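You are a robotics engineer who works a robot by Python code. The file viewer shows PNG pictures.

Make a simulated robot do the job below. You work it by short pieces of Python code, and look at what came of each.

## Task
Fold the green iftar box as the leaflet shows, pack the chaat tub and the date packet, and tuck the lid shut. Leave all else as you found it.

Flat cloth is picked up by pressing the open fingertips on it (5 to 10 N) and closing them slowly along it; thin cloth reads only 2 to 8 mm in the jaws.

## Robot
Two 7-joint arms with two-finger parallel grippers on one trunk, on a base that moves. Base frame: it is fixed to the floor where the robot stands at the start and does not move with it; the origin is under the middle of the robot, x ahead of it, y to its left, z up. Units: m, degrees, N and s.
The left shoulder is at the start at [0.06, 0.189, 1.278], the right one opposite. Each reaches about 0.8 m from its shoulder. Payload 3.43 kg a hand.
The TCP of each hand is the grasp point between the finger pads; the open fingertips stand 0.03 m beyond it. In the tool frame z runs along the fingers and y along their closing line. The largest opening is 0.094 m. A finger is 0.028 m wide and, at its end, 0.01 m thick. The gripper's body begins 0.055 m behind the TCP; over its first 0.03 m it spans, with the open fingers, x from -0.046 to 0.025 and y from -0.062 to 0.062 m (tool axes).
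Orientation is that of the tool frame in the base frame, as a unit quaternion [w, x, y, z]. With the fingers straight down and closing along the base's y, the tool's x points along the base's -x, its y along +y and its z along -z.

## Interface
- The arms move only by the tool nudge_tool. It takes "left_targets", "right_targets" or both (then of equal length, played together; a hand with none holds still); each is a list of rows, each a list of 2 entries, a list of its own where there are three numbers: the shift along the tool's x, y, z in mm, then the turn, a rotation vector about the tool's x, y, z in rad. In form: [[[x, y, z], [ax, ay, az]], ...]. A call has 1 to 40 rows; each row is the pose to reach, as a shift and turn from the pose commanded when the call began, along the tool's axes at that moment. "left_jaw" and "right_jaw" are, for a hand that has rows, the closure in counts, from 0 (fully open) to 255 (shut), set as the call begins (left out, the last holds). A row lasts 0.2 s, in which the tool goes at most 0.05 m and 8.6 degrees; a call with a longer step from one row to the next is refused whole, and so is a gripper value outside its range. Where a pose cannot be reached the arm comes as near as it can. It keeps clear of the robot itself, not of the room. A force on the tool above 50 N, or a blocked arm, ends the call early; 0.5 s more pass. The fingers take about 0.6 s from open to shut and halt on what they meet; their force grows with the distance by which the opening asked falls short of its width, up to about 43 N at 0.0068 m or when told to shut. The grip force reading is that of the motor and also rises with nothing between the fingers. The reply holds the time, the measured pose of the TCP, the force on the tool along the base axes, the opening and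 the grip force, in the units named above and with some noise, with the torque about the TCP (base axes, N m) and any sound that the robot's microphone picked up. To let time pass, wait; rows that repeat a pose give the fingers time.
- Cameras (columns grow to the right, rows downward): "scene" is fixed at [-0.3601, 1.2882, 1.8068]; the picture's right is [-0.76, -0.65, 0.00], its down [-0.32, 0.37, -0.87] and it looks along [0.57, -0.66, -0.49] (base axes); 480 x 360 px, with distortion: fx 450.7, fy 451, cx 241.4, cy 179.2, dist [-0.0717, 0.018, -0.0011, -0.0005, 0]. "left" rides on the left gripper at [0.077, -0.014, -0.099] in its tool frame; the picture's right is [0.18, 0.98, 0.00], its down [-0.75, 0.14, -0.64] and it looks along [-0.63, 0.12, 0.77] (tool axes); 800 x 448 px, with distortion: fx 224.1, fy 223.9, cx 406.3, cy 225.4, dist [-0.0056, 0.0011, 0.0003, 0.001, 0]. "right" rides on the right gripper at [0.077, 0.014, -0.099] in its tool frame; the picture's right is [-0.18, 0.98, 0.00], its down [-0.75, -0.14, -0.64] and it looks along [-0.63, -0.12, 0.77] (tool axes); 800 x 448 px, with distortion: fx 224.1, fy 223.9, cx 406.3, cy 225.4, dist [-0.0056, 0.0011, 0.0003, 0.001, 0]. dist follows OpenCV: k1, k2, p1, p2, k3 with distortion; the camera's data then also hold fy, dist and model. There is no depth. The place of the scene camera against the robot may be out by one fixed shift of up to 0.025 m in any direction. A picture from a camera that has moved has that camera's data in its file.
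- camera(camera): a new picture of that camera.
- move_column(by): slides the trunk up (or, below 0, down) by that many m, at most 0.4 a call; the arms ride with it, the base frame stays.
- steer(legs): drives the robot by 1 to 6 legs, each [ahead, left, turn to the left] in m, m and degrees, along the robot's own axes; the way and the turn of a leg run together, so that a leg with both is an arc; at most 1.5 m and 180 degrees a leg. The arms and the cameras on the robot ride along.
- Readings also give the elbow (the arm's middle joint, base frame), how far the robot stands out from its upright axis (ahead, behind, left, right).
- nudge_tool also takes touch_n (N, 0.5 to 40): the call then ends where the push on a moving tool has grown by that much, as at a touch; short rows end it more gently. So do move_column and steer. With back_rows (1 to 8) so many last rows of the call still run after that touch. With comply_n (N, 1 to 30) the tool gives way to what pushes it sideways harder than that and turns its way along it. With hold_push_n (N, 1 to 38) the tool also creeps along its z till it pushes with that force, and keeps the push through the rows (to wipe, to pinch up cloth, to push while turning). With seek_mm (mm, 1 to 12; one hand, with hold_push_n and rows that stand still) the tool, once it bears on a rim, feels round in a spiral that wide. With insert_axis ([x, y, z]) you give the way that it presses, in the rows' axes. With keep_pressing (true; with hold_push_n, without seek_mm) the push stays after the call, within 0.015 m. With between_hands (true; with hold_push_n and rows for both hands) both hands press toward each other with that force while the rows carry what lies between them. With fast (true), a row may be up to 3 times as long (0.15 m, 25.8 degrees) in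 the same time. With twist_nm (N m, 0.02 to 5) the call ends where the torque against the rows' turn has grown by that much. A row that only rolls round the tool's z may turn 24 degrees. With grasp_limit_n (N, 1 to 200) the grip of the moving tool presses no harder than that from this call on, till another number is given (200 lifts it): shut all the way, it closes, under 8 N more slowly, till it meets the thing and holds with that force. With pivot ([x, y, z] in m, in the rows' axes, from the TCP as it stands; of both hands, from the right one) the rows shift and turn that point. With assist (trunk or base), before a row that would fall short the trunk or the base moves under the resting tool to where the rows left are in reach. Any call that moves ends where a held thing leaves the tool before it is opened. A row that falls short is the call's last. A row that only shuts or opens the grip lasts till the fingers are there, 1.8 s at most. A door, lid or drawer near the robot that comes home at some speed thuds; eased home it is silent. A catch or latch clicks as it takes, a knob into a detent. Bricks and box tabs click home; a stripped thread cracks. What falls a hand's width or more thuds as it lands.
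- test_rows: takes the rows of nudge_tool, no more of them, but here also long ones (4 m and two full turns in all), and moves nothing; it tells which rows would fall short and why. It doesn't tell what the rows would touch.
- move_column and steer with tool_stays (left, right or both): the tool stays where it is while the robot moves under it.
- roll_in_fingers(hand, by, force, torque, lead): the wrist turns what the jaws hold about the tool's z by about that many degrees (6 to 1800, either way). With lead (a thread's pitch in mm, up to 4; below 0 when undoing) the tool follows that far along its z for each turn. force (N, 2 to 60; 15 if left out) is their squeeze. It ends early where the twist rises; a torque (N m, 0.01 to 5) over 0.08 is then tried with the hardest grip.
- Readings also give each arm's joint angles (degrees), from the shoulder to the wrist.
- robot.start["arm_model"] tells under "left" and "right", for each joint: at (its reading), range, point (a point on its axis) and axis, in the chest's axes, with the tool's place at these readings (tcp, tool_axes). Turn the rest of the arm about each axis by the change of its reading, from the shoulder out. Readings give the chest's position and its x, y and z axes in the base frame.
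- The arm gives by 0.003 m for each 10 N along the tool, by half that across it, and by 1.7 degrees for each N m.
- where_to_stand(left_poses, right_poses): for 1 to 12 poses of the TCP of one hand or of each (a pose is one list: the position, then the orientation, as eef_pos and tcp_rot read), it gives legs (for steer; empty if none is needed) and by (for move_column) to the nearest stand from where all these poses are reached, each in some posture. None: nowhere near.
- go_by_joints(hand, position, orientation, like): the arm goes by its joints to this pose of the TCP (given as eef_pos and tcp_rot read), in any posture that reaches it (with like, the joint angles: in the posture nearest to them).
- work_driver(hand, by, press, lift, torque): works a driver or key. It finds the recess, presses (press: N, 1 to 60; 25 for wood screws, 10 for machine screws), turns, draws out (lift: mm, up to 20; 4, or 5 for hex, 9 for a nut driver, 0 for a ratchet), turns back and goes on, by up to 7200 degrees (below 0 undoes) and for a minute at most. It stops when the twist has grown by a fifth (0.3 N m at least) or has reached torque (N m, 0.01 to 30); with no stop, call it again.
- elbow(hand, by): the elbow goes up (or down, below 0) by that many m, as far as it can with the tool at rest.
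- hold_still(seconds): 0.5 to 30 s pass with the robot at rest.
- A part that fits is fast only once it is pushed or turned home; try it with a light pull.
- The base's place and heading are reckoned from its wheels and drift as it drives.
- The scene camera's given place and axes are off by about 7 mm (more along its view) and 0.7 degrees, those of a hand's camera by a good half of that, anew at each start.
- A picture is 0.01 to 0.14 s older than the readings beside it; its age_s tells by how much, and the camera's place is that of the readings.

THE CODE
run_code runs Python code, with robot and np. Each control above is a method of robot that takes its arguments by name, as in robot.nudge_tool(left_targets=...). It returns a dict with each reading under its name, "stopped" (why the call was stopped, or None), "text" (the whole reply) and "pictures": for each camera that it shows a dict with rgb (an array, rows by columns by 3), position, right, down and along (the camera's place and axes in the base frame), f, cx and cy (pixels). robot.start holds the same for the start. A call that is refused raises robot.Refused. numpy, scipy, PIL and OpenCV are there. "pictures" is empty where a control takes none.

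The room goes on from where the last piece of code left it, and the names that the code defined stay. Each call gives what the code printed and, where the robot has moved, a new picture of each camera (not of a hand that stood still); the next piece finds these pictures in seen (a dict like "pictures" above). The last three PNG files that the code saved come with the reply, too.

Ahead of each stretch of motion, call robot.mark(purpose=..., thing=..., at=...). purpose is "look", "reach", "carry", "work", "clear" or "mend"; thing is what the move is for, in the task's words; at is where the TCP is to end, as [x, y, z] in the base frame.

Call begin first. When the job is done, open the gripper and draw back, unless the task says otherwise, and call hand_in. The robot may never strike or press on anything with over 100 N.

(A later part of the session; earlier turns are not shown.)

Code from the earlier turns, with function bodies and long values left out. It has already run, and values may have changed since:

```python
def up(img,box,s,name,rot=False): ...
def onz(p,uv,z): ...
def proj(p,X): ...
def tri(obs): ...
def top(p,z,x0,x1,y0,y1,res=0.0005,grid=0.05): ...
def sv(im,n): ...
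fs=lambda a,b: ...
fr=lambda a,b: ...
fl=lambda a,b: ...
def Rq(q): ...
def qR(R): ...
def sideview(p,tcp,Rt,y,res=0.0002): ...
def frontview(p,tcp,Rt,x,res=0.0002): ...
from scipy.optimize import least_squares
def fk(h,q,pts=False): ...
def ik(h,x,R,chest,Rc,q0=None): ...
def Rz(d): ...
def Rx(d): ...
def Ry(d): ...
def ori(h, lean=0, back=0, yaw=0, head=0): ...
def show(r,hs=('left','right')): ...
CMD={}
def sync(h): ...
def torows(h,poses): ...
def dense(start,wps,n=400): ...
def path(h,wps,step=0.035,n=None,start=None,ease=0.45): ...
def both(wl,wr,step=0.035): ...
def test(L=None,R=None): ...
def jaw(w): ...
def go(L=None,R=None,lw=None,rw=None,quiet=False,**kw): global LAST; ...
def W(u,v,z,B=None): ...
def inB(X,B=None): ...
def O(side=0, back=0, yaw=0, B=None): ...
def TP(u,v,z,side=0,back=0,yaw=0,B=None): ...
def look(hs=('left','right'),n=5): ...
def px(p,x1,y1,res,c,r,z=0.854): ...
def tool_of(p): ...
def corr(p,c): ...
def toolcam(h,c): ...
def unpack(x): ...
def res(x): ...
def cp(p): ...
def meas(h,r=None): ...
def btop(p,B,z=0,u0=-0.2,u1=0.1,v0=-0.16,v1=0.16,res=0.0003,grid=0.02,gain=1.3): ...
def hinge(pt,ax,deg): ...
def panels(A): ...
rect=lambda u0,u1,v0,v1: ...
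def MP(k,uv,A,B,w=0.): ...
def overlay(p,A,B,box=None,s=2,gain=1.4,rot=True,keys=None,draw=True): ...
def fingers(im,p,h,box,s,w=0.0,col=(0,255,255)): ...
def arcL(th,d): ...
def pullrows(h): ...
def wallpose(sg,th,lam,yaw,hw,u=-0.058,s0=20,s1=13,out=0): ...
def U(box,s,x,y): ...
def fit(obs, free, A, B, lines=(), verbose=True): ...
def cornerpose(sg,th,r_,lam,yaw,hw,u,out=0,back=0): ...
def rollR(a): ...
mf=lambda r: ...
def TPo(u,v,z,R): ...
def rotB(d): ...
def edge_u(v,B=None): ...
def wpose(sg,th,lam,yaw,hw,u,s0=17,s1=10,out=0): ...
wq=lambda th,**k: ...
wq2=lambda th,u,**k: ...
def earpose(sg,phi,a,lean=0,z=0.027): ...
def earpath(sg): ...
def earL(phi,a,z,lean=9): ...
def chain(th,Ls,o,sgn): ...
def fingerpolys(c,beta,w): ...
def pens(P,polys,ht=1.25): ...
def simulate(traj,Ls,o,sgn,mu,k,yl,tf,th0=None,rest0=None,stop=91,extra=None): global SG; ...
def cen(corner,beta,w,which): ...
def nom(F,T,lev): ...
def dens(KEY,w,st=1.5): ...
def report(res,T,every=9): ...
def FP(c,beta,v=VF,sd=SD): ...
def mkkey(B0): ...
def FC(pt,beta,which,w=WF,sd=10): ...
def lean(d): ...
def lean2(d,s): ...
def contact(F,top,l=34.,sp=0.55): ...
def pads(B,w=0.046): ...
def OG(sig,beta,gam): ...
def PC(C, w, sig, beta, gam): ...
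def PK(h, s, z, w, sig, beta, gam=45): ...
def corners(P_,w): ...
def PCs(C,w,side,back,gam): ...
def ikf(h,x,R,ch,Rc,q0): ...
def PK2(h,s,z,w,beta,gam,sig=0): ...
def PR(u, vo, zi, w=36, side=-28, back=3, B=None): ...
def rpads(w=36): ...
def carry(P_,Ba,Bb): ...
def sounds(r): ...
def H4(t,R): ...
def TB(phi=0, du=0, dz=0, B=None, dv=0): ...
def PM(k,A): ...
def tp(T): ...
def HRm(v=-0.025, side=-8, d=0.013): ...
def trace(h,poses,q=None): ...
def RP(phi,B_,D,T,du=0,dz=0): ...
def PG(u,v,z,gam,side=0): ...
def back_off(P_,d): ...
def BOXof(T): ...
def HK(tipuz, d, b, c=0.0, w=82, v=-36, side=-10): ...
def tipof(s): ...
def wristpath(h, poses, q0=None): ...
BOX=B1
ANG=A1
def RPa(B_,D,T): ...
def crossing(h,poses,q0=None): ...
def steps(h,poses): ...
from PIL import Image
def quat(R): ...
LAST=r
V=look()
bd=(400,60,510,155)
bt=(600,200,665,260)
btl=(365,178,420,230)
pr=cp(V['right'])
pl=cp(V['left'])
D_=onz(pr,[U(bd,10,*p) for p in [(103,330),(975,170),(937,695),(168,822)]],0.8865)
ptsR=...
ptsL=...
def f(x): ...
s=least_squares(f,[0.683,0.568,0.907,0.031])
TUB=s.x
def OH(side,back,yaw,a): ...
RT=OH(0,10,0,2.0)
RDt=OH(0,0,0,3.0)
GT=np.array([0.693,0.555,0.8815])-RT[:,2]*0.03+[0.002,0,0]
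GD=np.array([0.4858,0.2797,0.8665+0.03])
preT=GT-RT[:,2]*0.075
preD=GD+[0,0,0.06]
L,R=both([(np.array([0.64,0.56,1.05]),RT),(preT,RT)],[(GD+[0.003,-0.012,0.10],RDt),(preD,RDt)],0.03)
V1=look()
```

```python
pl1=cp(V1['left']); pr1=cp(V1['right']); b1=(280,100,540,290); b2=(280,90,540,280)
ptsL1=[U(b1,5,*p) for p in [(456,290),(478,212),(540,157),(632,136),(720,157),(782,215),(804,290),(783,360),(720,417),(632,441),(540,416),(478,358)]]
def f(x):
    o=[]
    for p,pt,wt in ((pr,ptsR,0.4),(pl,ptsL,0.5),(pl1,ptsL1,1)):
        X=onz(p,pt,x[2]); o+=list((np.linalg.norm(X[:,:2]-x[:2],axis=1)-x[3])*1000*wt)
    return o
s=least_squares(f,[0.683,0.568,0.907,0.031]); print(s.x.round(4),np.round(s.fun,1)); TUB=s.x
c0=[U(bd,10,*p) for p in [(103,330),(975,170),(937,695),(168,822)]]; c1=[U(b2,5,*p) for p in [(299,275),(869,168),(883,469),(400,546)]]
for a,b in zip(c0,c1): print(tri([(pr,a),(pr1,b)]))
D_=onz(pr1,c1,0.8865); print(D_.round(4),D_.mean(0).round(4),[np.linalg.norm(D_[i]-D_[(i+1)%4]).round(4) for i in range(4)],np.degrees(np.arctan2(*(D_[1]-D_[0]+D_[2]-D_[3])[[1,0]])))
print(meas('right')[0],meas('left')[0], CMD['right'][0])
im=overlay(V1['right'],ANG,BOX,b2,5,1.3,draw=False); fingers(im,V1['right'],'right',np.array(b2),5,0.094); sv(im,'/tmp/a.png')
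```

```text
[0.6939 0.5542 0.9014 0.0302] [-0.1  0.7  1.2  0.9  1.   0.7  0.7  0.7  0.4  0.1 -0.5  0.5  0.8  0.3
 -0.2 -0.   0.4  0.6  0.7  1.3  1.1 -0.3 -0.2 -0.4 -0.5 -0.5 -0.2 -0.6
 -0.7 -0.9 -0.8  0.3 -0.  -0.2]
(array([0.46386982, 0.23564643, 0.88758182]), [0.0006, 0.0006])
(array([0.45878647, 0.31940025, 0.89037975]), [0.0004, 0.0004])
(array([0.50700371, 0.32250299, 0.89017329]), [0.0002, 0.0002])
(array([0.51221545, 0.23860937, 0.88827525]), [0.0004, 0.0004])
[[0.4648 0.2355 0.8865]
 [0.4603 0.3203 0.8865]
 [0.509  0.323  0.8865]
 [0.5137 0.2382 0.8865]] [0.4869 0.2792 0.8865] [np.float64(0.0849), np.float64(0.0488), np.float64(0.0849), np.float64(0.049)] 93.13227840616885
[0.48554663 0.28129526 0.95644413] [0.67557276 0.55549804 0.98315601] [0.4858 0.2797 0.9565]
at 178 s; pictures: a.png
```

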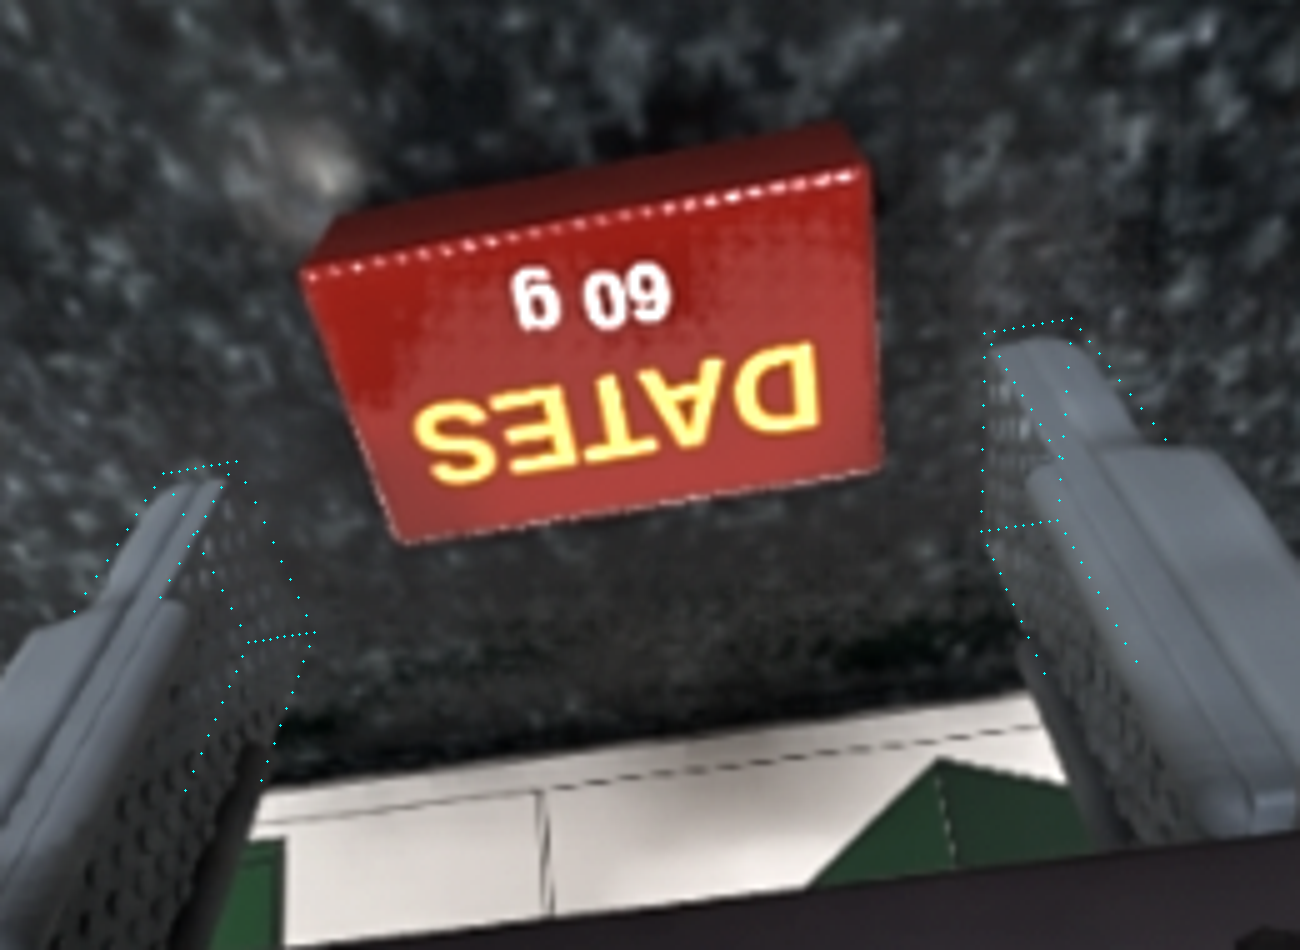

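```python
GT=np.array([0.6945,0.5535,0.880])-RT[:,2]*0.03+[0.002,0,0]; GD=np.array([0.4864,0.2779,0.8975])
L,R=both([(GT,RT)],[(GD+[0,0,0.035],RDt),(GD,RDt)],0.016)
print(len(L))
r=go(L,R,lw=0.078,rw=0.094)
ok=(r['stopped'] is None) and max(np.linalg.norm(r['left_force']),np.linalg.norm(r['right_force']))<3.5
if ok:
    robot.mark(purpose='reach',thing='chaat tub and date packet',at=GT.round(3).tolist())
    r=go([(GT,RT)],[(GD,RDt)],lw=0,rw=0,grasp_limit_n=15)
V2=look()
```

```text
6
t 179.8 stopped: None
left [0.6921, 0.557, 0.9062] F [0.1, 0.5, 0.6] T [0.01, -0.03, 0.02] w 0.078 g 0.1 q [2.0, 96.4, -3.3, 30.6, 0.5, 46.2, -2.4]
right [0.4865, 0.2802, 0.8956] F [0.6, 0.4, 0.5] T [-0.05, -0.02, -0.01] w 0.0941 g 0.1 q [-18.7, 44.4, 59.0, 52.6, -0.1, 23.9, 17.9]
  err mm [ 0.9 -0.  -0.8] deg [-0.1 -0.   0.2]
  err mm [-1.   1.2  1.1] deg [-0.   0.1  0.2]
  >> left joints allow a turn about the tool's z of: [170.0, -170.0]
  >> right joints allow a turn about the tool's z of: [150.0, -190.0]
t 181.8 stopped: None
left [0.6907, 0.5555, 0.9064] F [-0.3, -0.1, -0.4] T [0.0, 0.04, 0.02] w 0.0588 g 12.8 q [1.9, 95.9, -3.0, 31.1, 0.4, 46.1, -2.3]
right [0.4868, 0.2802, 0.8958] F [-0.4, -0.1, -0.2] T [-0.03, 0.02, -0.03] w 0.0847 g 13.0 q [-18.7, 44.5, 58.8, 52.6, -0.1, 24.1, 17.8]
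  err mm [-1.4  1.2 -0.4] deg [0.  0.2 0.1]
  err mm [-0.6  1.8  1.3] deg [-0.1  0.2  0.3]
  >> left joints allow a turn about the tool's z of: [170.0, -170.0]
  >> right joints allow a turn about the tool's z of: [150.0, -190.0]
at 182 s; pictures: scene, right, left
```

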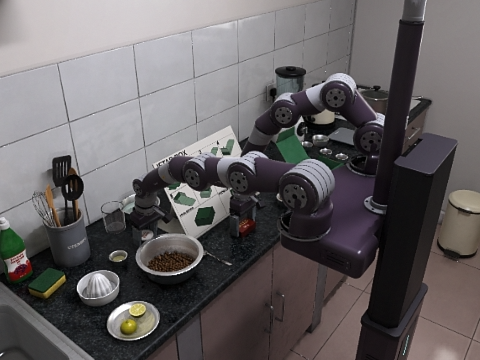

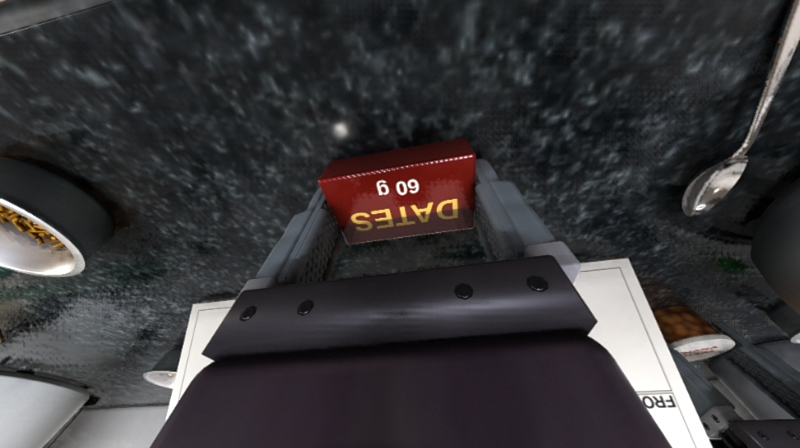

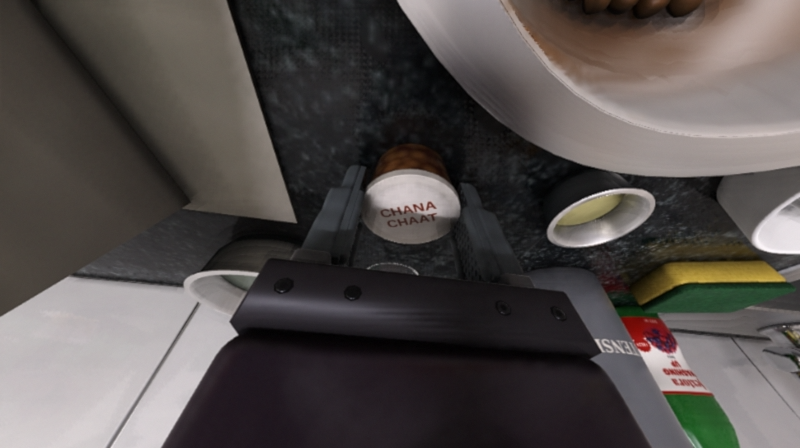

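```python
GTm=[meas('left') for i in range(6)]; GDm=[meas('right') for i in range(6)]
GTm=(np.mean([g[0] for g in GTm],0),GTm[0][1]); GDm=(np.mean([g[0] for g in GDm],0),GDm[0][1]); print(GTm[0],GDm[0])
tubin=GTm[1].T@(np.array([TUB[0],TUB[1],0.8625])-GTm[0]); tubin[1]=0
datin=GDm[1].T@(np.array([0.4862,0.2791,0.8625])-GDm[0]); datin[1]=0
print(tubin,datin)
ch=np.array(LAST['chest position']); Rc=np.array(LAST['chest axes']).T
RT2=Rz(-93.5)@RT; RD2=Rz(85.5)@RDt
wl=[(GT+[-0.004,0,0.05],RT),(np.array([0.665,0.555,1.005]),RT),(np.array([0.59,0.545,1.03]),Rz(-15)@RT),(np.array([0.515,0.47,1.03]),Rz(-60)@RT),(np.array([0.487,0.38,1.02]),RT2)]
wr=[(GD+[0,0,0.04],RDt),(np.array([0.486,0.255,0.99]),Rz(20)@RDt),(np.array([0.485,0.16,1.02]),RD2)]
L,R=both(wl,wr,0.036); print(len(L),steps('left',L),steps('right',R))
test(L,R); trace('left',L[1::2]+L[-1:]); trace('right',R[1::2]+R[-1:]); print(wristpath('left',L))
print([np.linalg.norm(a[0]-b[0]).round(3) for a,b in zip(L,R)])
```

```text
[0.68989582 0.55454297 0.90910087] [0.48576005 0.27969848 0.89876642]
[0.00395359 0.         0.04660549] [-0.00052355  0.          0.03626566]
22 (np.float64(0.031), np.float64(6.2)) (np.float64(0.017), np.float64(5.1))
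every row is in reach
left [0.689 0.553 0.948] [ 0.17  0.01 -0.98] [ 2. 85.  0. 41.  1. 43. -2.] 0.0
left [0.673 0.555 0.996] [ 0.17  0.01 -0.98] [ 2. 71.  4. 54.  1. 40. -3.] 0.0
left [0.624 0.551 1.023] [ 0.17 -0.02 -0.98] [  3.  56.  11.  73.   4.  30. -14.] 0.0
left [0.579 0.541 1.03 ] [ 0.17 -0.05 -0.98] [  2.  47.  17.  84.   9.  24. -30.] 0.0
left [0.553 0.524 1.03 ] [ 0.15 -0.09 -0.98] [  1.  42.  20.  88.  15.  21. -47.] 0.0
left [0.534 0.502 1.03 ] [ 0.13 -0.12 -0.98] [ -1.  39.  24.  90.  20.  21. -62.] 0.0
left [0.519 0.478 1.03 ] [ 0.1  -0.14 -0.98] [ -3.  37.  26.  91.  23.  21. -74.] 0.0
left [0.507 0.453 1.029] [ 0.07 -0.16 -0.98] [ -6.  35.  28.  92.  24.  22. -84.] 0.0
left [0.497 0.426 1.026] [ 0.04 -0.17 -0.98] [-10.  35.  29.  91.  25.  23. -91.] 0.0
left [0.491 0.401 1.023] [ 0.02 -0.17 -0.98] [-14.  36.  29.  90.  24.  24. -96.] 0.0
left [0.487 0.38  1.02 ] [-0.   -0.17 -0.98] [-16.  37.  29.  88.  24.  25. -99.] 0.0
left [0.487 0.38  1.02 ] [-0.   -0.17 -0.98] [-16.  37.  29.  88.  24.  25. -99.] 0.0
right [0.486 0.278 0.93 ] [ 0.  0. -1.] [-18.  38.  60.  57.  -0.  26.  18.] 0.0
right [0.486 0.275 0.959] [ 0.  0. -1.] [-18.  32.  60.  60.  -0.  28.  11.] 0.0
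right [0.486 0.263 0.982] [ 0.  0. -1.] [-16.  27.  60.  64.  -0.  29.   1.] 0.0
right [0.486 0.25  0.994] [ 0.  0. -1.] [-15.  24.  60.  66.  -0.  30. -10.] 0.0
right [0.486 0.237 1.001] [ 0.  0. -1.] [-13.  22.  61.  67.  -0.  30. -22.] 0.0
right [0.486 0.223 1.008] [ 0.  0. -1.] [-11.  20.  61.  69.  -0.  30. -34.] 0.0
right [0.485 0.208 1.013] [ 0.  0. -1.] [ -9.  19.  61.  70.  -0.  30. -47.] 0.0
right [0.485 0.194 1.017] [ 0.  0. -1.] [ -7.  18.  61.  71.  -0.  30. -58.] 0.0
right [0.485 0.181 1.019] [ 0.  0. -1.] [ -4.  17.  61.  71.  -0.  30. -69.] 0.0
right [0.485 0.169 1.02 ] [ 0.  0. -1.] [ -3.  17.  62.  71.  -0.  30. -78.] 0.0
right [0.485 0.16  1.02 ] [ 0.  0. -1.] [ -1.  17.  62.  72.  -0.  30. -85.] 0.0
right [0.485 0.16  1.02 ] [ 0.  0. -1.] [ -1.  17.  62.  72.  -0.  30. -85.] 0.0
[(44.5, -0.1), (43.1, -0.1), (41.7, -0.1), (39.2, -0.0), (35.1, 0.5), (29.8, 1.4), (25.1, 2.3), (22.7, 3.3), (20.9, 4.2), (19.5, 5.0), (18.6, 5.7), (18.1, 6.4), (17.8, 7.0), (17.8, 7.5), (17.9, 7.9), (18.1, 8.3), (18.3, 8.6), (18.7, 8.8), (19.1, 9.0), (19.6, 9.1), (20.2, 9.2), (20.8, 9.3)]
[np.float64(0.343), np.float64(0.342), np.float64(0.341), np.float64(0.339), np.float64(0.333), np.float64(0.322), np.float64(0.313), np.float64(0.308), np.float64(0.302), np.float64(0.297), np.float64(0.291), np.float64(0.285), np.float64(0.278), np.float64(0.272), np.float64(0.266), np.float64(0.26), np.float64(0.253), np.float64(0.245), np.float64(0.238), np.float64(0.231), np.float64(0.225), np.float64(0.22)]
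at 182 s; pictures: scene
```

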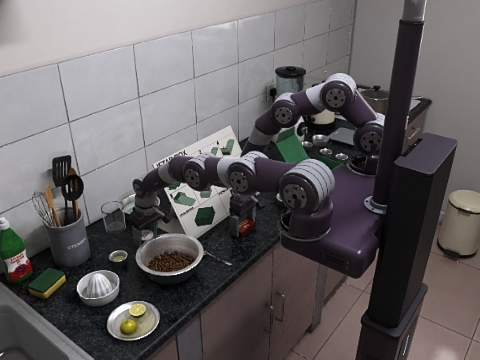

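```python
robot.mark(purpose='carry',thing='chaat tub and date packet',at=[0.503,-0.2,1.02])
r=go(L,R)
if r['stopped'] is None and r['left_gripper_width']>0.055 and r['right_gripper_width']>0.08:
    r=robot.steer(legs=[[-0.006,-0.575,0]]); LAST=r; print(r['text'])
    sync('left'); sync('right')
V=look()
Image.fromarray(V['left']['rgb']).resize((1600,896),Image.LANCZOS).save('/tmp/l.png')
Image.fromarray(V['right']['rgb']).resize((1600,896),Image.LANCZOS).save('/tmp/r.png')
```

```text
t 187.4 stopped: None
left [0.4873, 0.3829, 1.0155] F [-0.1, 1.4, -0.7] T [0.02, -0.02, -0.03] w 0.0588 g 12.5 q [-15.9, 36.8, 30.1, 88.1, 24.0, 24.7, -99.9]
right [0.4851, 0.1618, 1.0181] F [0.5, -0.7, -1.0] T [0.0, 0.02, 0.04] w 0.0847 g 12.7 q [-1.6, 16.4, 62.5, 71.0, 0.1, 29.9, -84.6]
  err mm [-0.3  2.1 -3.6] deg [-0.1  0.  -0.1]
  err mm [-0.1  1.6 -0.5] deg [ 0.1 -0.1 -0.1]
  >> left joints allow a turn about the tool's z of: [70.0, -270.0]
  >> right joints allow a turn about the tool's z of: [250.0, -80.0]
clock: 190.9
left_eef_pos: [0.498, -0.2069, 1.0152]
left_tcp_rot: [0.061, 0.719, 0.69, -0.064]
left_force: [1.1, 0.3, -0.3]
left_wrist_torque: [-0.02, 0.01, -0.01]
left_gripper_width: 0.0588
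left_grip_force: 12.1
left_joint angles: [-15.9, 36.8, 30.2, 88.1, 24.0, 24.6, -99.9]
left_elbow: [0.3559, -0.136, 1.4494]
right_eef_pos: [0.4953, -0.4291, 1.0182]
right_tcp_rot: [0.001, -0.693, 0.721, -0.001]
right_force: [-0.5, 0.3, -1.0]
right_wrist_torque: [0.01, -0.04, 0.0]
right_gripper_width: 0.0847
right_grip_force: 12.5
right_joint angles: [-1.6, 16.4, 62.5, 71.0, 0.2, 29.9, -84.7]
right_elbow: [0.3257, -0.4399, 1.4404]
trunk travel left (down, up): [-0.864, 0.126]
robot x, y, heading: [0.0566, -0.2597, 1.5]
stands out: [0.496, 0.239, 0.271, 0.281]
chest position: [0.057, -0.2621, 1.2909]
chest axes: [[0.9996, 0.0266, -0.002], [-0.0266, 0.9996, -0.001], [0.002, 0.001, 1.0]]
at 191 s; pictures: scene, right, left, l.png, r.png
```

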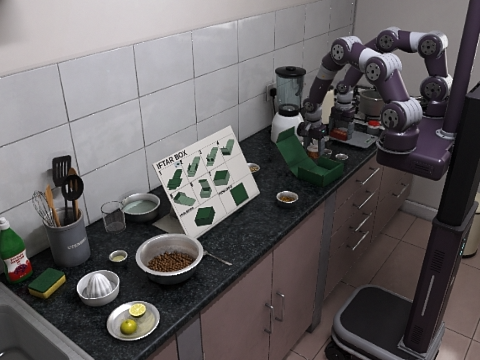

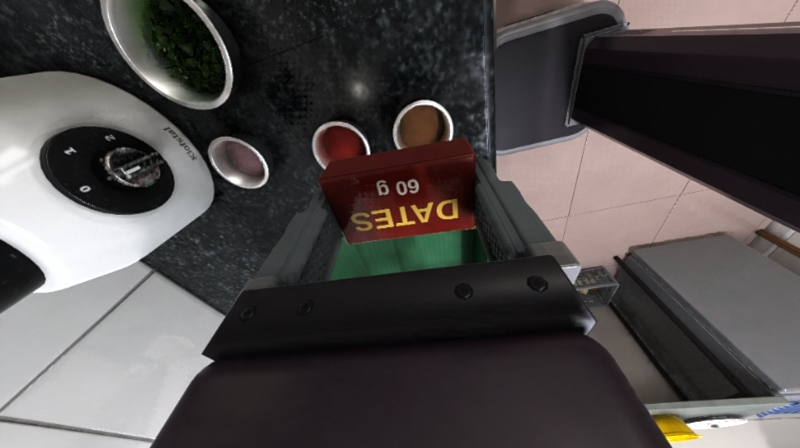

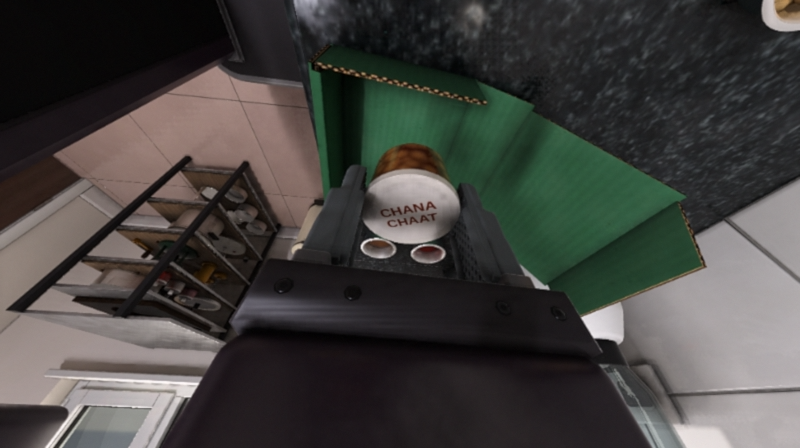

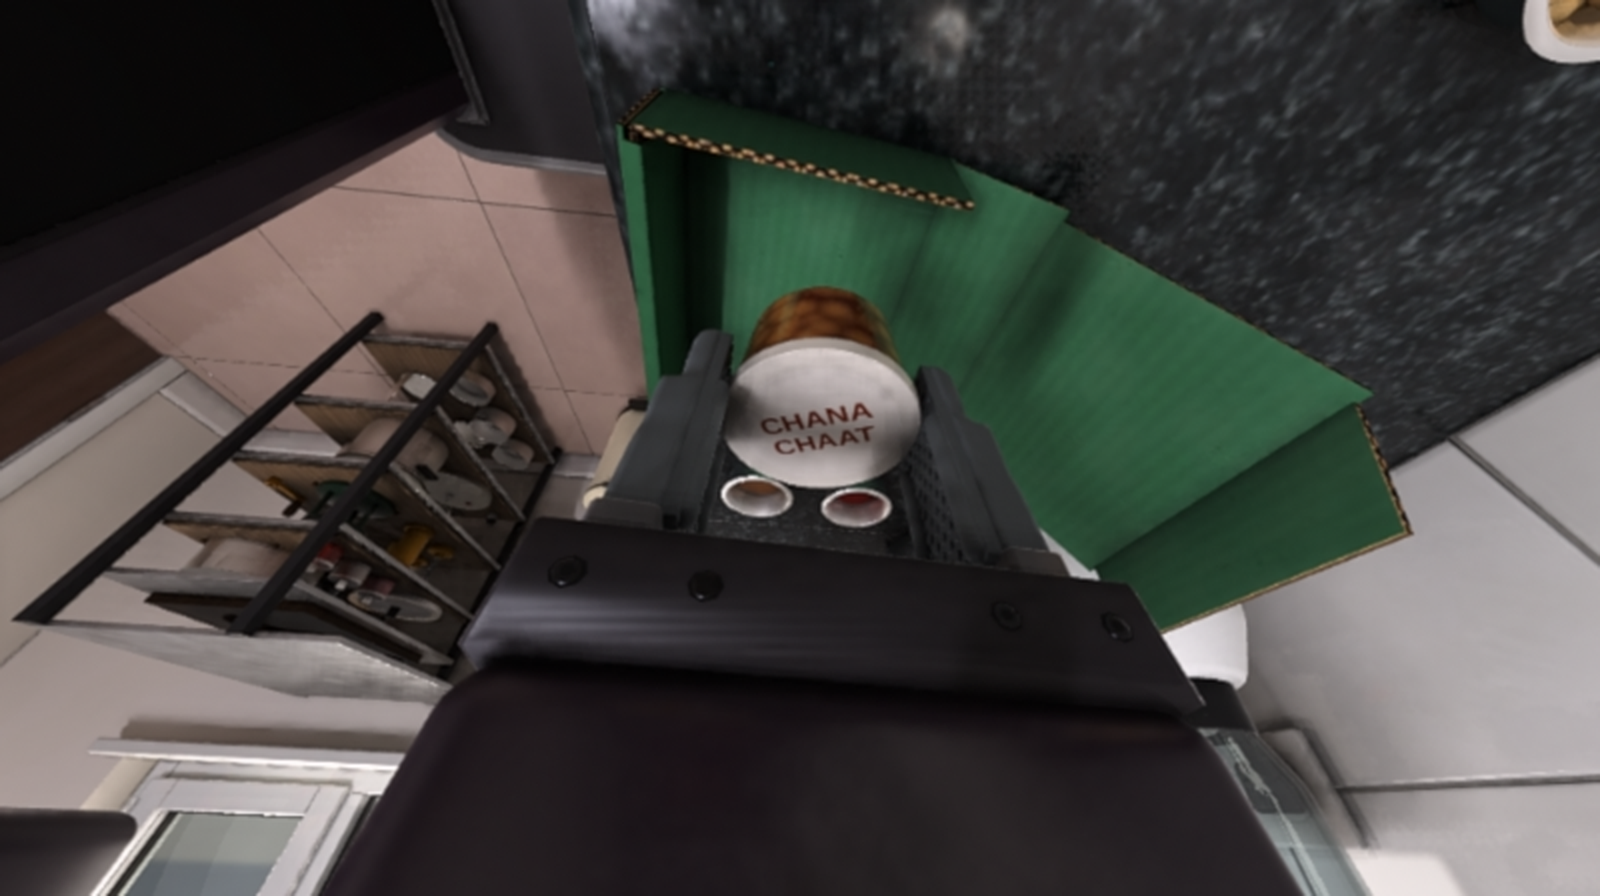

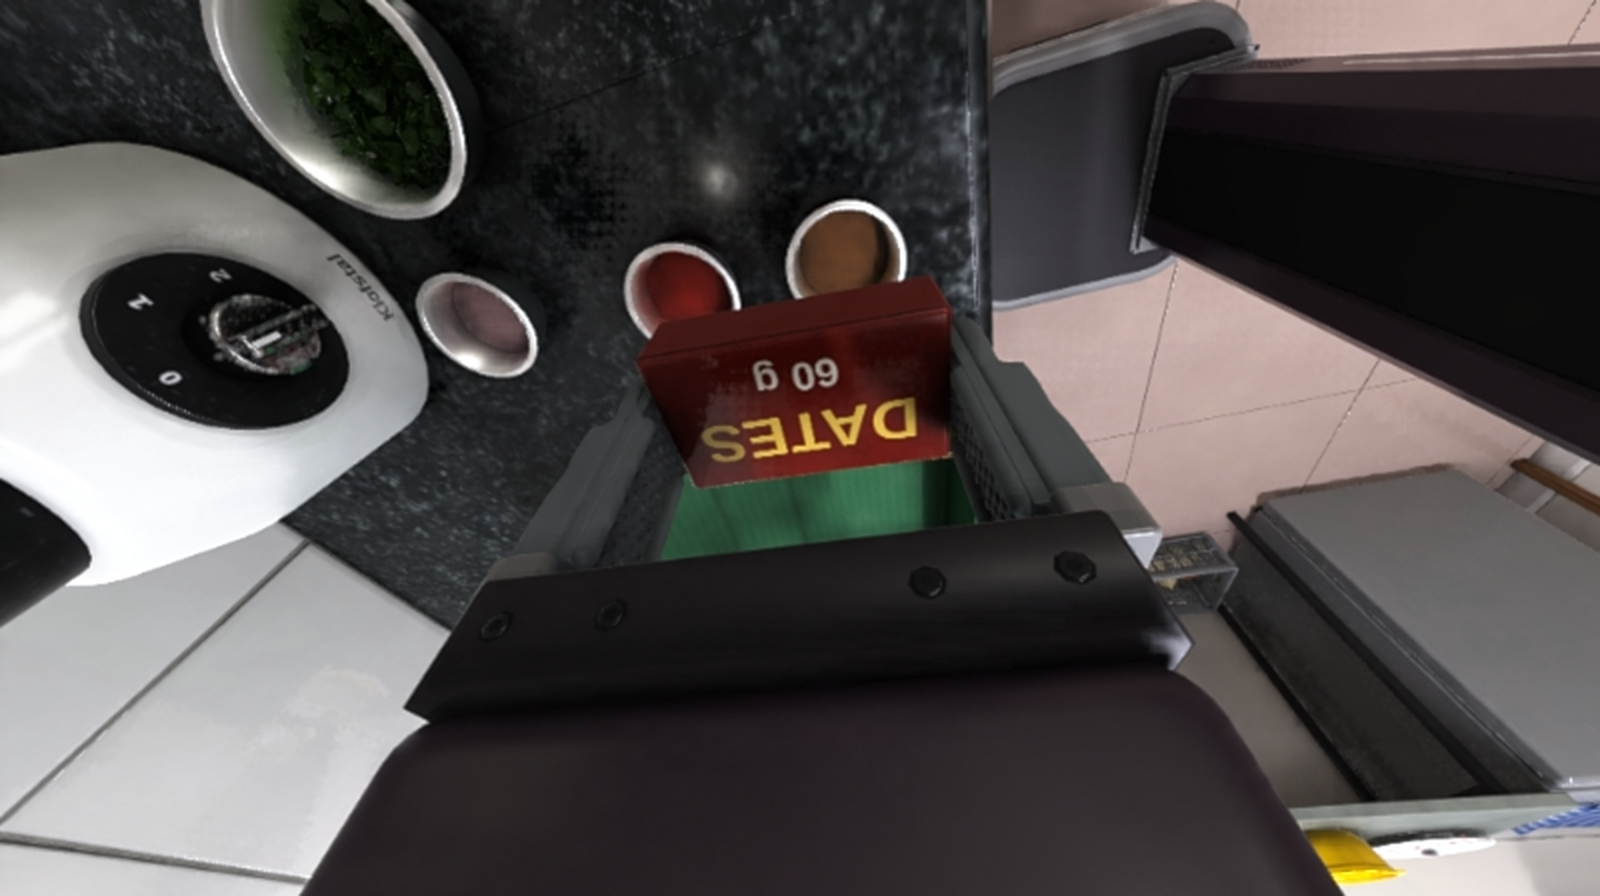

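```python
bL=(295,30,555,230); bL2=(500,150,720,330)
sv(overlay(V['left'],ANG,BOX,bL,5,2.0),'/tmp/a.png'); sv(overlay(V['left'],ANG,BOX,bL2,5,2.0),'/tmp/b.png')
```

```text
at 191 s; pictures: a.png, b.png
```

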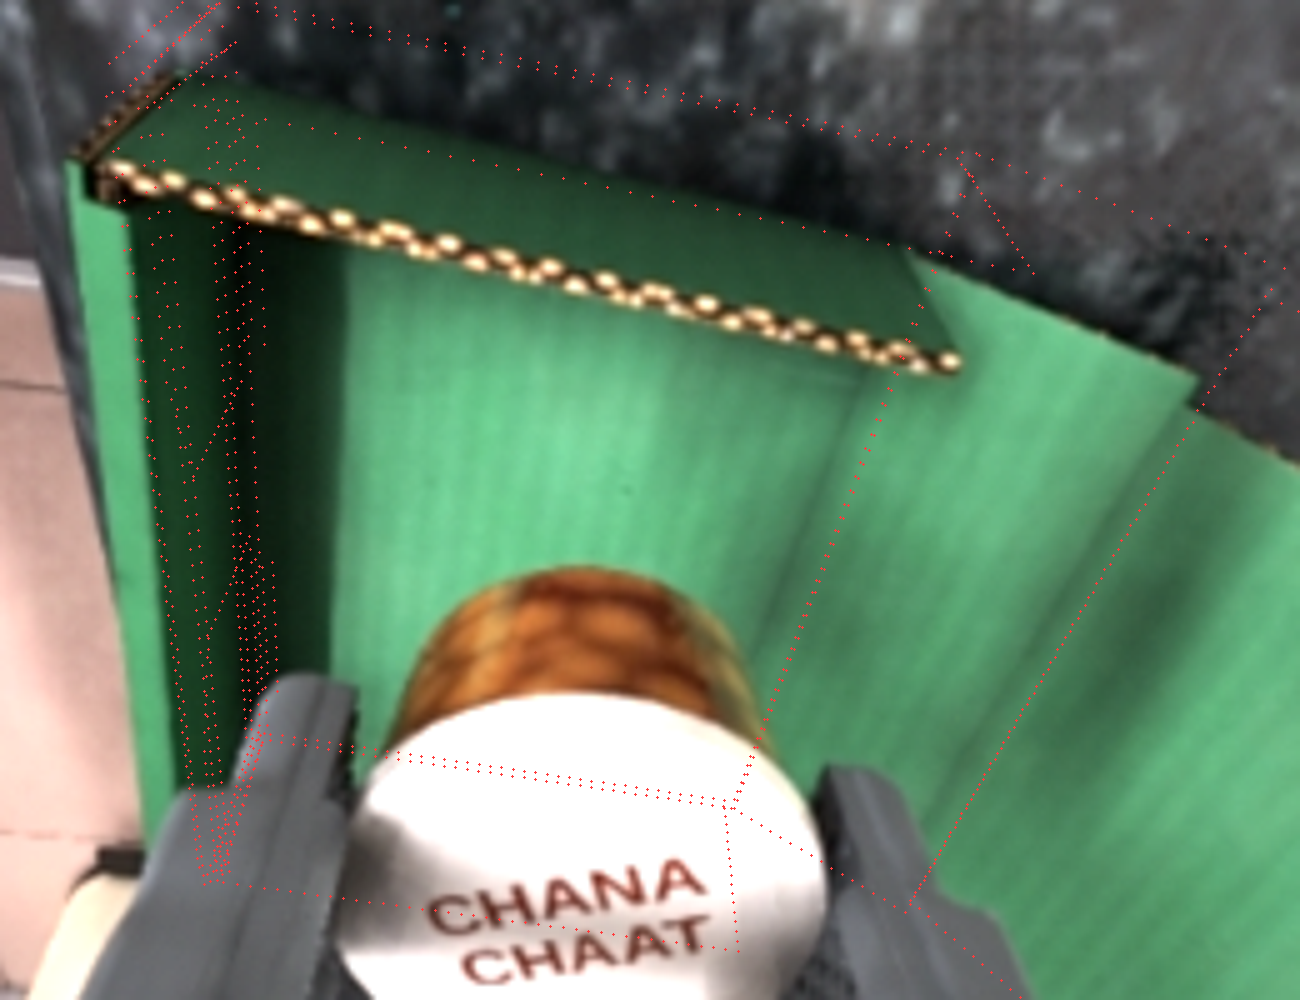

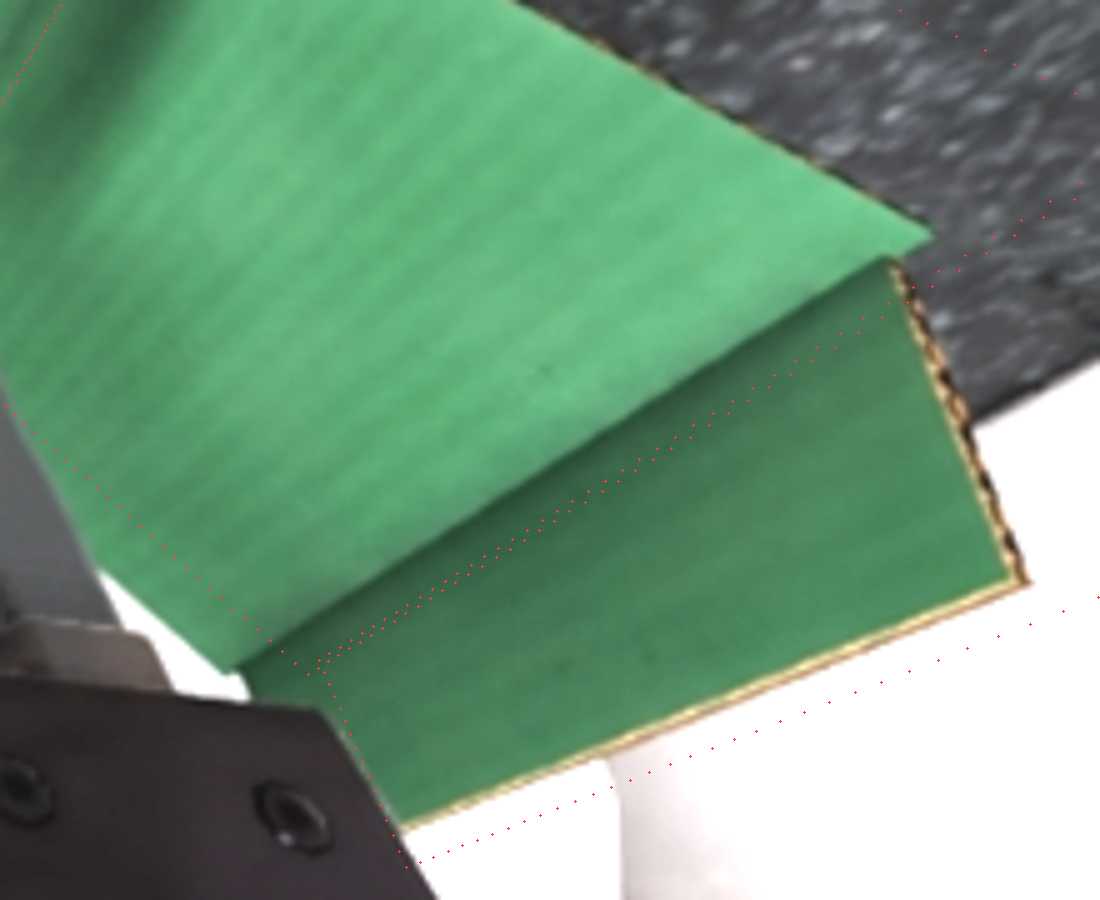

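```python
p=V['left']
obs=[(p,'L',(64.3,132),U(bL,5,958,366)),(p,'L',(-63,132),U(bL,5,106,172)),(p,'B',(122.5,76.7),U(bL,5,1200,379)),
     (p,'F',(-66,77.7),U(bL,5,172,72)),(p,'D',(246,72.5),U(bL2,5,937,236)),(p,'D',(246,-72.5),U(bL2,5,228,675)),(p,'T',(293,58),U(bL2,5,1020,580))]
lines=[(p,'base',(67.5,-70),(67.5,70),U(bL,5,768,620)),(p,'base',(67.5,-70),(67.5,70),U(bL,5,850,410)),(p,'F',(-120.5,-70),(-120.5,70),U(bL,5,146,840)),(p,'F',(-120.5,-70),(-120.5,70),U(bL,5,70,200))]
A2,B2=fit(obs,['x','y','a','B','D','T'],ANG,BOX,lines)
A3,B3=fit(obs,['x','y','z','a','B','D','T'],ANG,BOX,lines)
ANG,BOX=A2,B2
sv(overlay(V['left'],ANG,BOX,(290,30,720,330),3.2,2.0),'/tmp/a.png'); sv(overlay(V['right'],ANG,BOX,(280,130,540,300),5,2.0),'/tmp/b.png')
```

```text
{'x': 481.9, 'y': -250.3, 'a': -3.9, 'B': 34.0, 'D': 12.9, 'T': 55.0} res [-0.8  2.6 -1.7  0.4 -1.6 -0.8  2.2 -3.6  0.1 -0.1 -2.   1.9  0.3 -1.2
 -0.2 -0.5 -1.3 -2.9]
{'x': 481.3, 'y': -250.1, 'z': 866.8, 'a': -4.1, 'B': 30.9, 'D': 16.0, 'T': 55.1} res [-0.7  3.7 -3.2  0.7 -0.5 -0.4  1.1 -3.7  0.3  0.1 -1.7  1.7  0.3 -1.5
 -0.2 -0.6 -0.2 -1.8]
at 191 s; pictures: a.png, b.png
```

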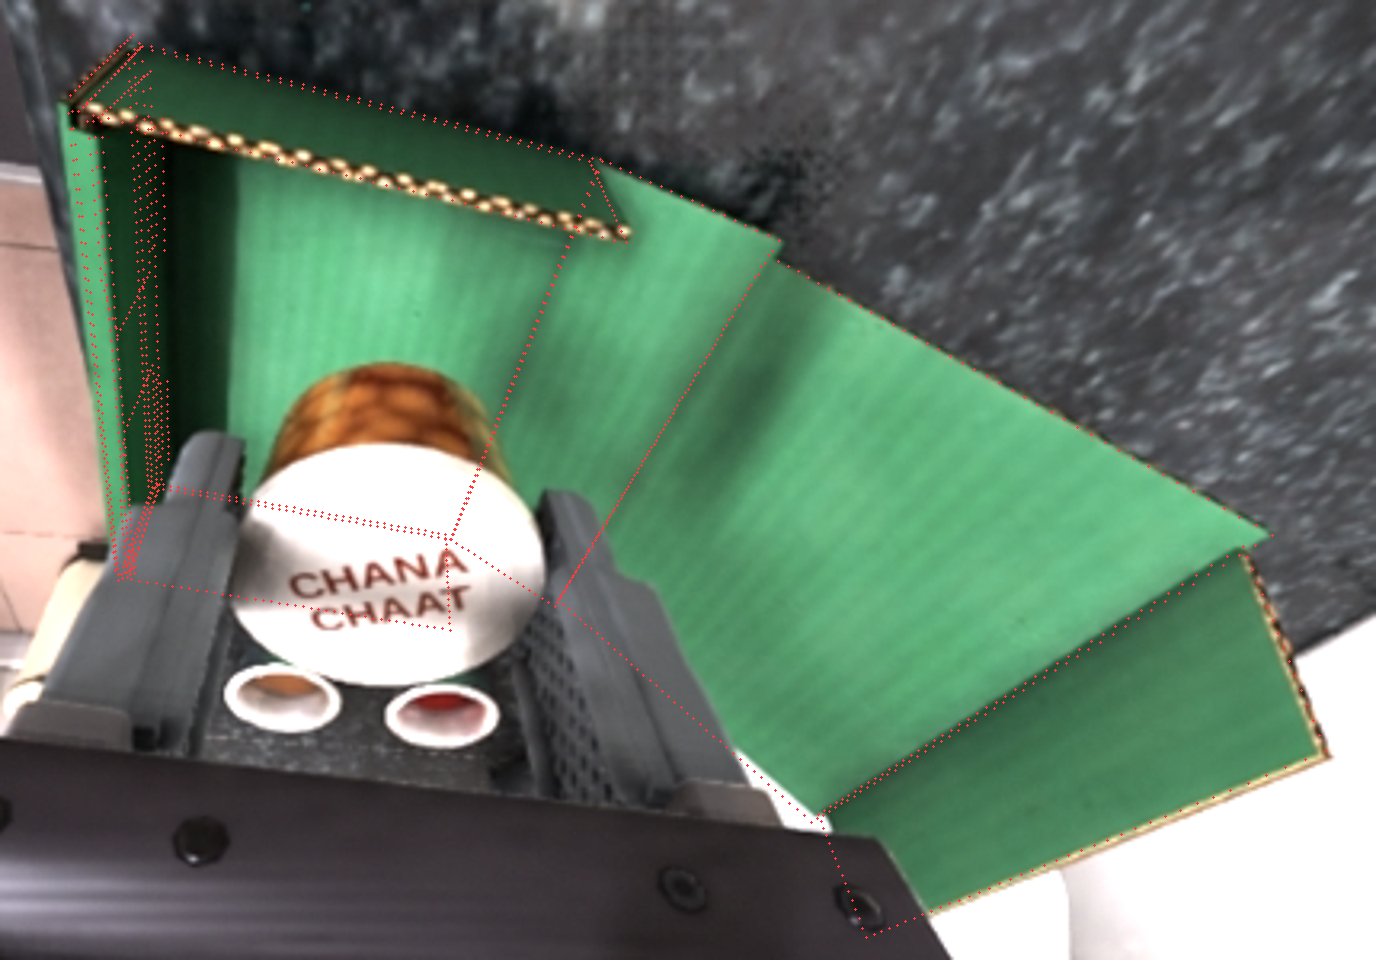

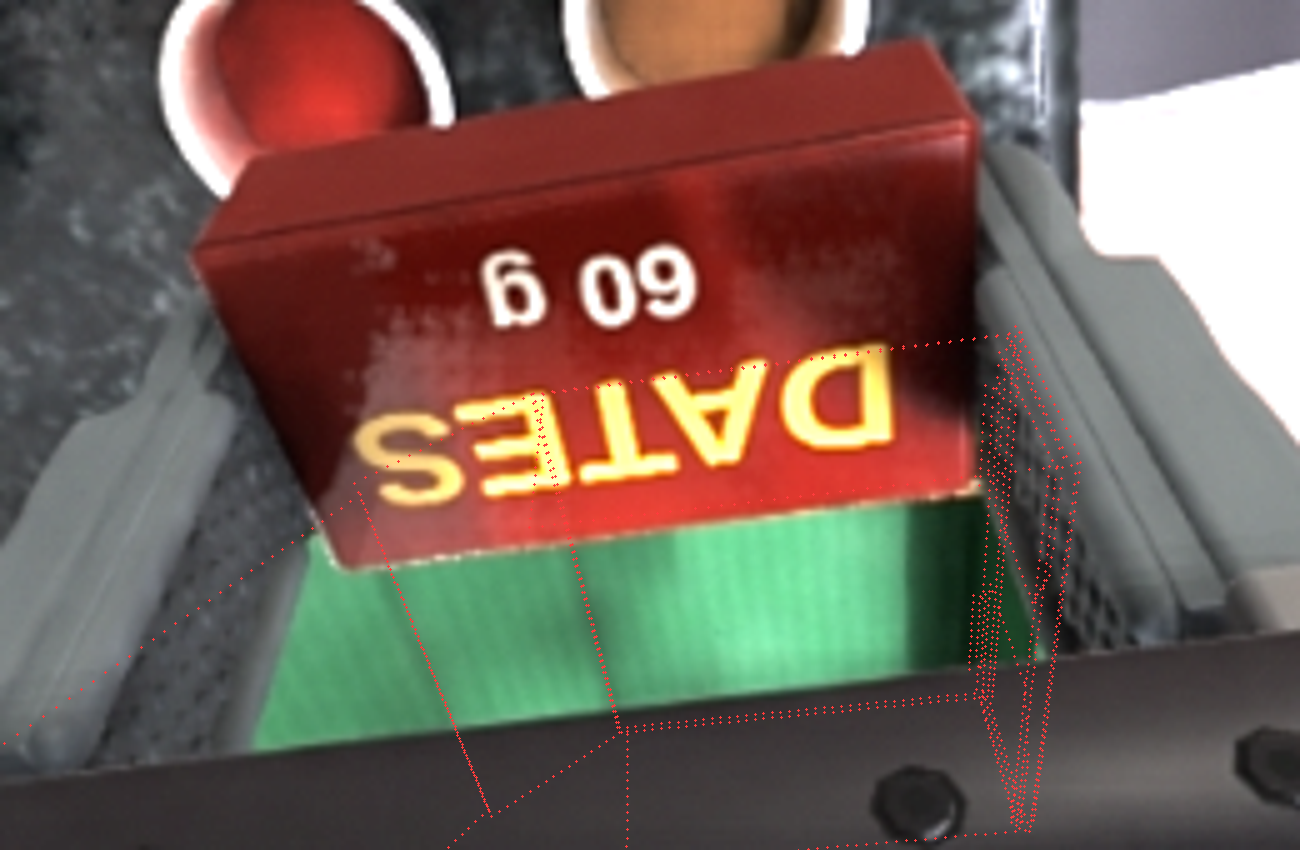

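```python
ch=np.array(LAST['chest position']); Rc=np.array(LAST['chest axes']).T
RTp=Rz(BOX['a']-90-2.0)@RT; PT=W(0.012,0.037,0.0005)-RTp@tubin
print(PT,inB(PT),inB(CMD['left'][0]),RTp[:,1],RTp[:,2])
L=path('left',[(PT+[0,0,0.06],RTp),(PT,RTp)],0.018,ease=0.8); print(len(L),steps('left',L))
robot.mark(purpose='carry',thing='chaat tub',at=PT.round(3).tolist())
r=go(L+[L[-1]]*2)
V=look(('left',))
sv(overlay(V['left'],ANG,BOX,(200,40,620,300),3.2,2.0),'/tmp/a.png')
```

```text
[ 0.49666233 -0.20998546  0.9118677 ] [0.012      0.04119943 0.04708398] [0.0143525  0.04308566 0.15275179] [ 0.99763234 -0.0687729   0.        ] [-0.01194229 -0.17323704 -0.98480775]
9 (np.float64(0.016), np.float64(0.5))
t 193.2 stopped: None
left [0.4964, -0.2077, 0.9094] F [0.8, 0.9, 0.2] T [-0.02, 0.02, -0.03] w 0.0588 g 12.5 q [-16.2, 52.0, 36.1, 74.6, 33.0, 17.9, -110.7]
  err mm [ 0.7 -0.1 -1.4] deg [-0.  -0.2  0.1]
  >> left joints allow a turn about the tool's z of: [70.0, -290.0]
at 193 s; pictures: scene, left, a.png
```

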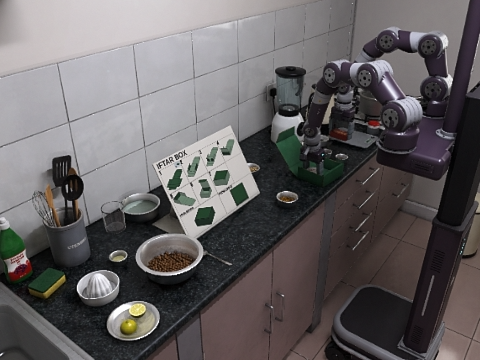

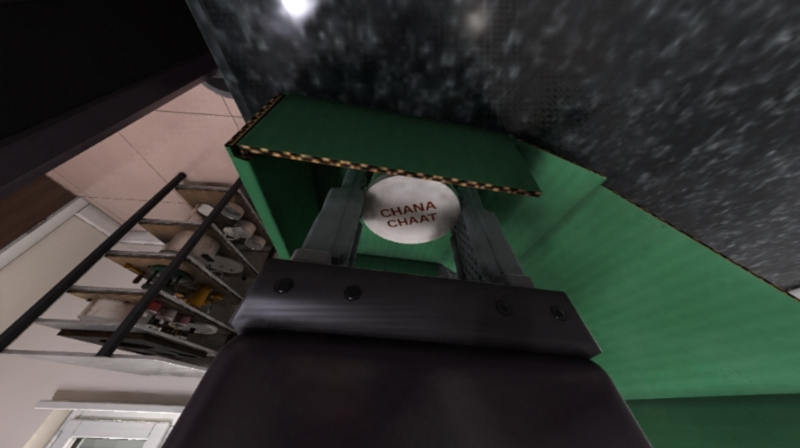

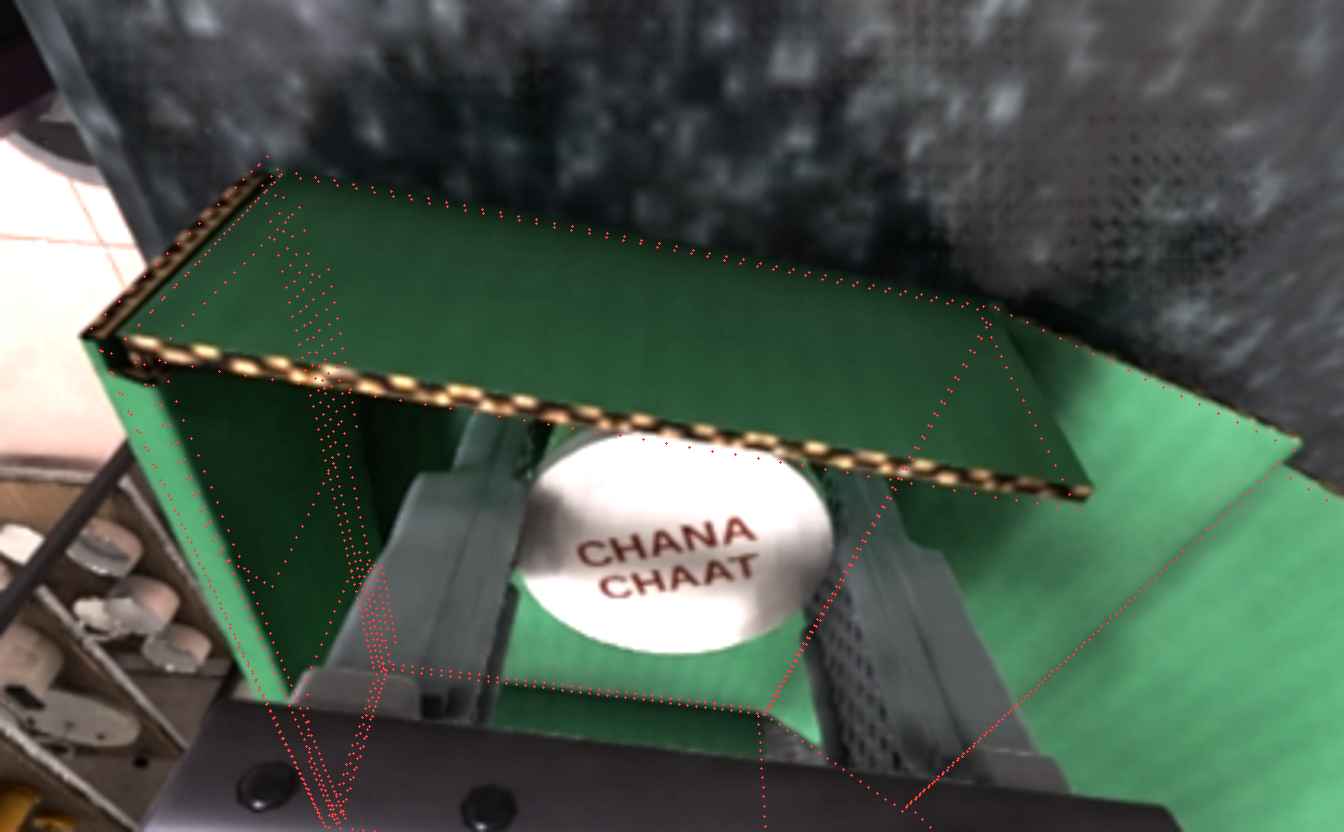

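```python
RDp=Rz(BOX['a']+90-3.0)@RDt; PD=W(0.010,-0.041,0.0005)-RDp@datin
SB=TP(0.075,0.150,0.080,18,0,-90)
L0=[CMD['left']]*3
L1=path('left',[(PT+[0,0.002,0.06],RTp),(W(0.035,0.085,0.135),O(13,0,-90)),SB],0.026)
n=len(L1)+3
R1=path('right',[(PD+[0,-0.03,0.11],RDp),(PD+[0,0,0.07],RDp)],n=n-5)
L=L0+L1; R=[CMD['right']]*5+R1
print(len(L),len(R),steps('left',L),steps('right',R))
for a,b in zip(L,R): print((inB(a[0])*1000).round(),(inB(b[0])*1000).round())
test(L,R); trace('left',L[3::2]+L[-1:]); trace('right',R[5::2]+R[-1:]+[(PD,RDp)])
```

```text
13 13 (np.float64(0.025), np.float64(1.5)) (np.float64(0.024), np.float64(0.4))
[12. 41. 47.] [  26. -177.  156.]
[12. 41. 47.] [  26. -177.  156.]
[12. 41. 47.] [  26. -177.  156.]
[12. 41. 61.] [  26. -177.  156.]
[12. 42. 80.] [  26. -177.  156.]
[ 12.  43. 102.] [  24. -163.  156.]
[ 17.  53. 121.] [  21. -145.  156.]
[ 28.  73. 133.] [  18. -122.  154.]
[ 40.  95. 135.] [ 15. -99. 152.]
[ 52. 116. 132.] [ 12. -75. 148.]
[ 62. 135. 125.] [ 11. -57. 136.]
[ 70. 149. 117.] [ 10. -48. 119.]
[ 75. 159. 109.] [ 10. -42. 107.]
every row is in reach
left [ 0.497 -0.21   0.926] [-0.01 -0.17 -0.98] [ -16.   50.   35.   77.   31.   19. -109.] 0.0
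left [ 0.497 -0.208  0.967] [-0.01 -0.17 -0.98] [ -16.   43.   34.   82.   28.   21. -106.] 0.0
left [ 0.515 -0.179  0.997] [-0.01 -0.21 -0.98] [ -10.   40.   32.   82.   28.   27. -110.] 0.0
left [ 0.542 -0.138  0.997] [-0.02 -0.26 -0.97] [  -3.   44.   30.   77.   29.   33. -117.] 0.0
left [ 0.562 -0.106  0.981] [-0.02 -0.3  -0.95] [   2.   51.   28.   70.   29.   37. -122.] 0.0
left [ 0.568 -0.097  0.973] [-0.02 -0.31 -0.95] [   3.   53.   27.   68.   29.   39. -123.] 0.0
right [ 0.494 -0.415  1.021] [ 0.  0. -1.] [ -4.  16.  62.  71.   0.  31. -82.] 0.0
right [ 0.491 -0.374  1.019] [ 0.  0. -1.] [-10.  17.  62.  70.   0.  31. -75.] 0.0
right [ 0.489 -0.326  1.012] [ 0.  0. -1.] [-17.  20.  61.  67.  -0.  31. -67.] 0.0
right [ 0.489 -0.298  0.984] [ 0.  0. -1.] [-21.  27.  60.  63.  -0.  30. -63.] 0.0
right [ 0.489 -0.292  0.972] [ 0.  0. -1.] [-22.  30.  60.  61.  -0.  29. -63.] 0.0
right [ 0.489 -0.292  0.902] [ 0.  0. -1.] [-22.  44.  59.  53.  -0.  24. -63.] 0.0
at 193 s; pictures: scene
```

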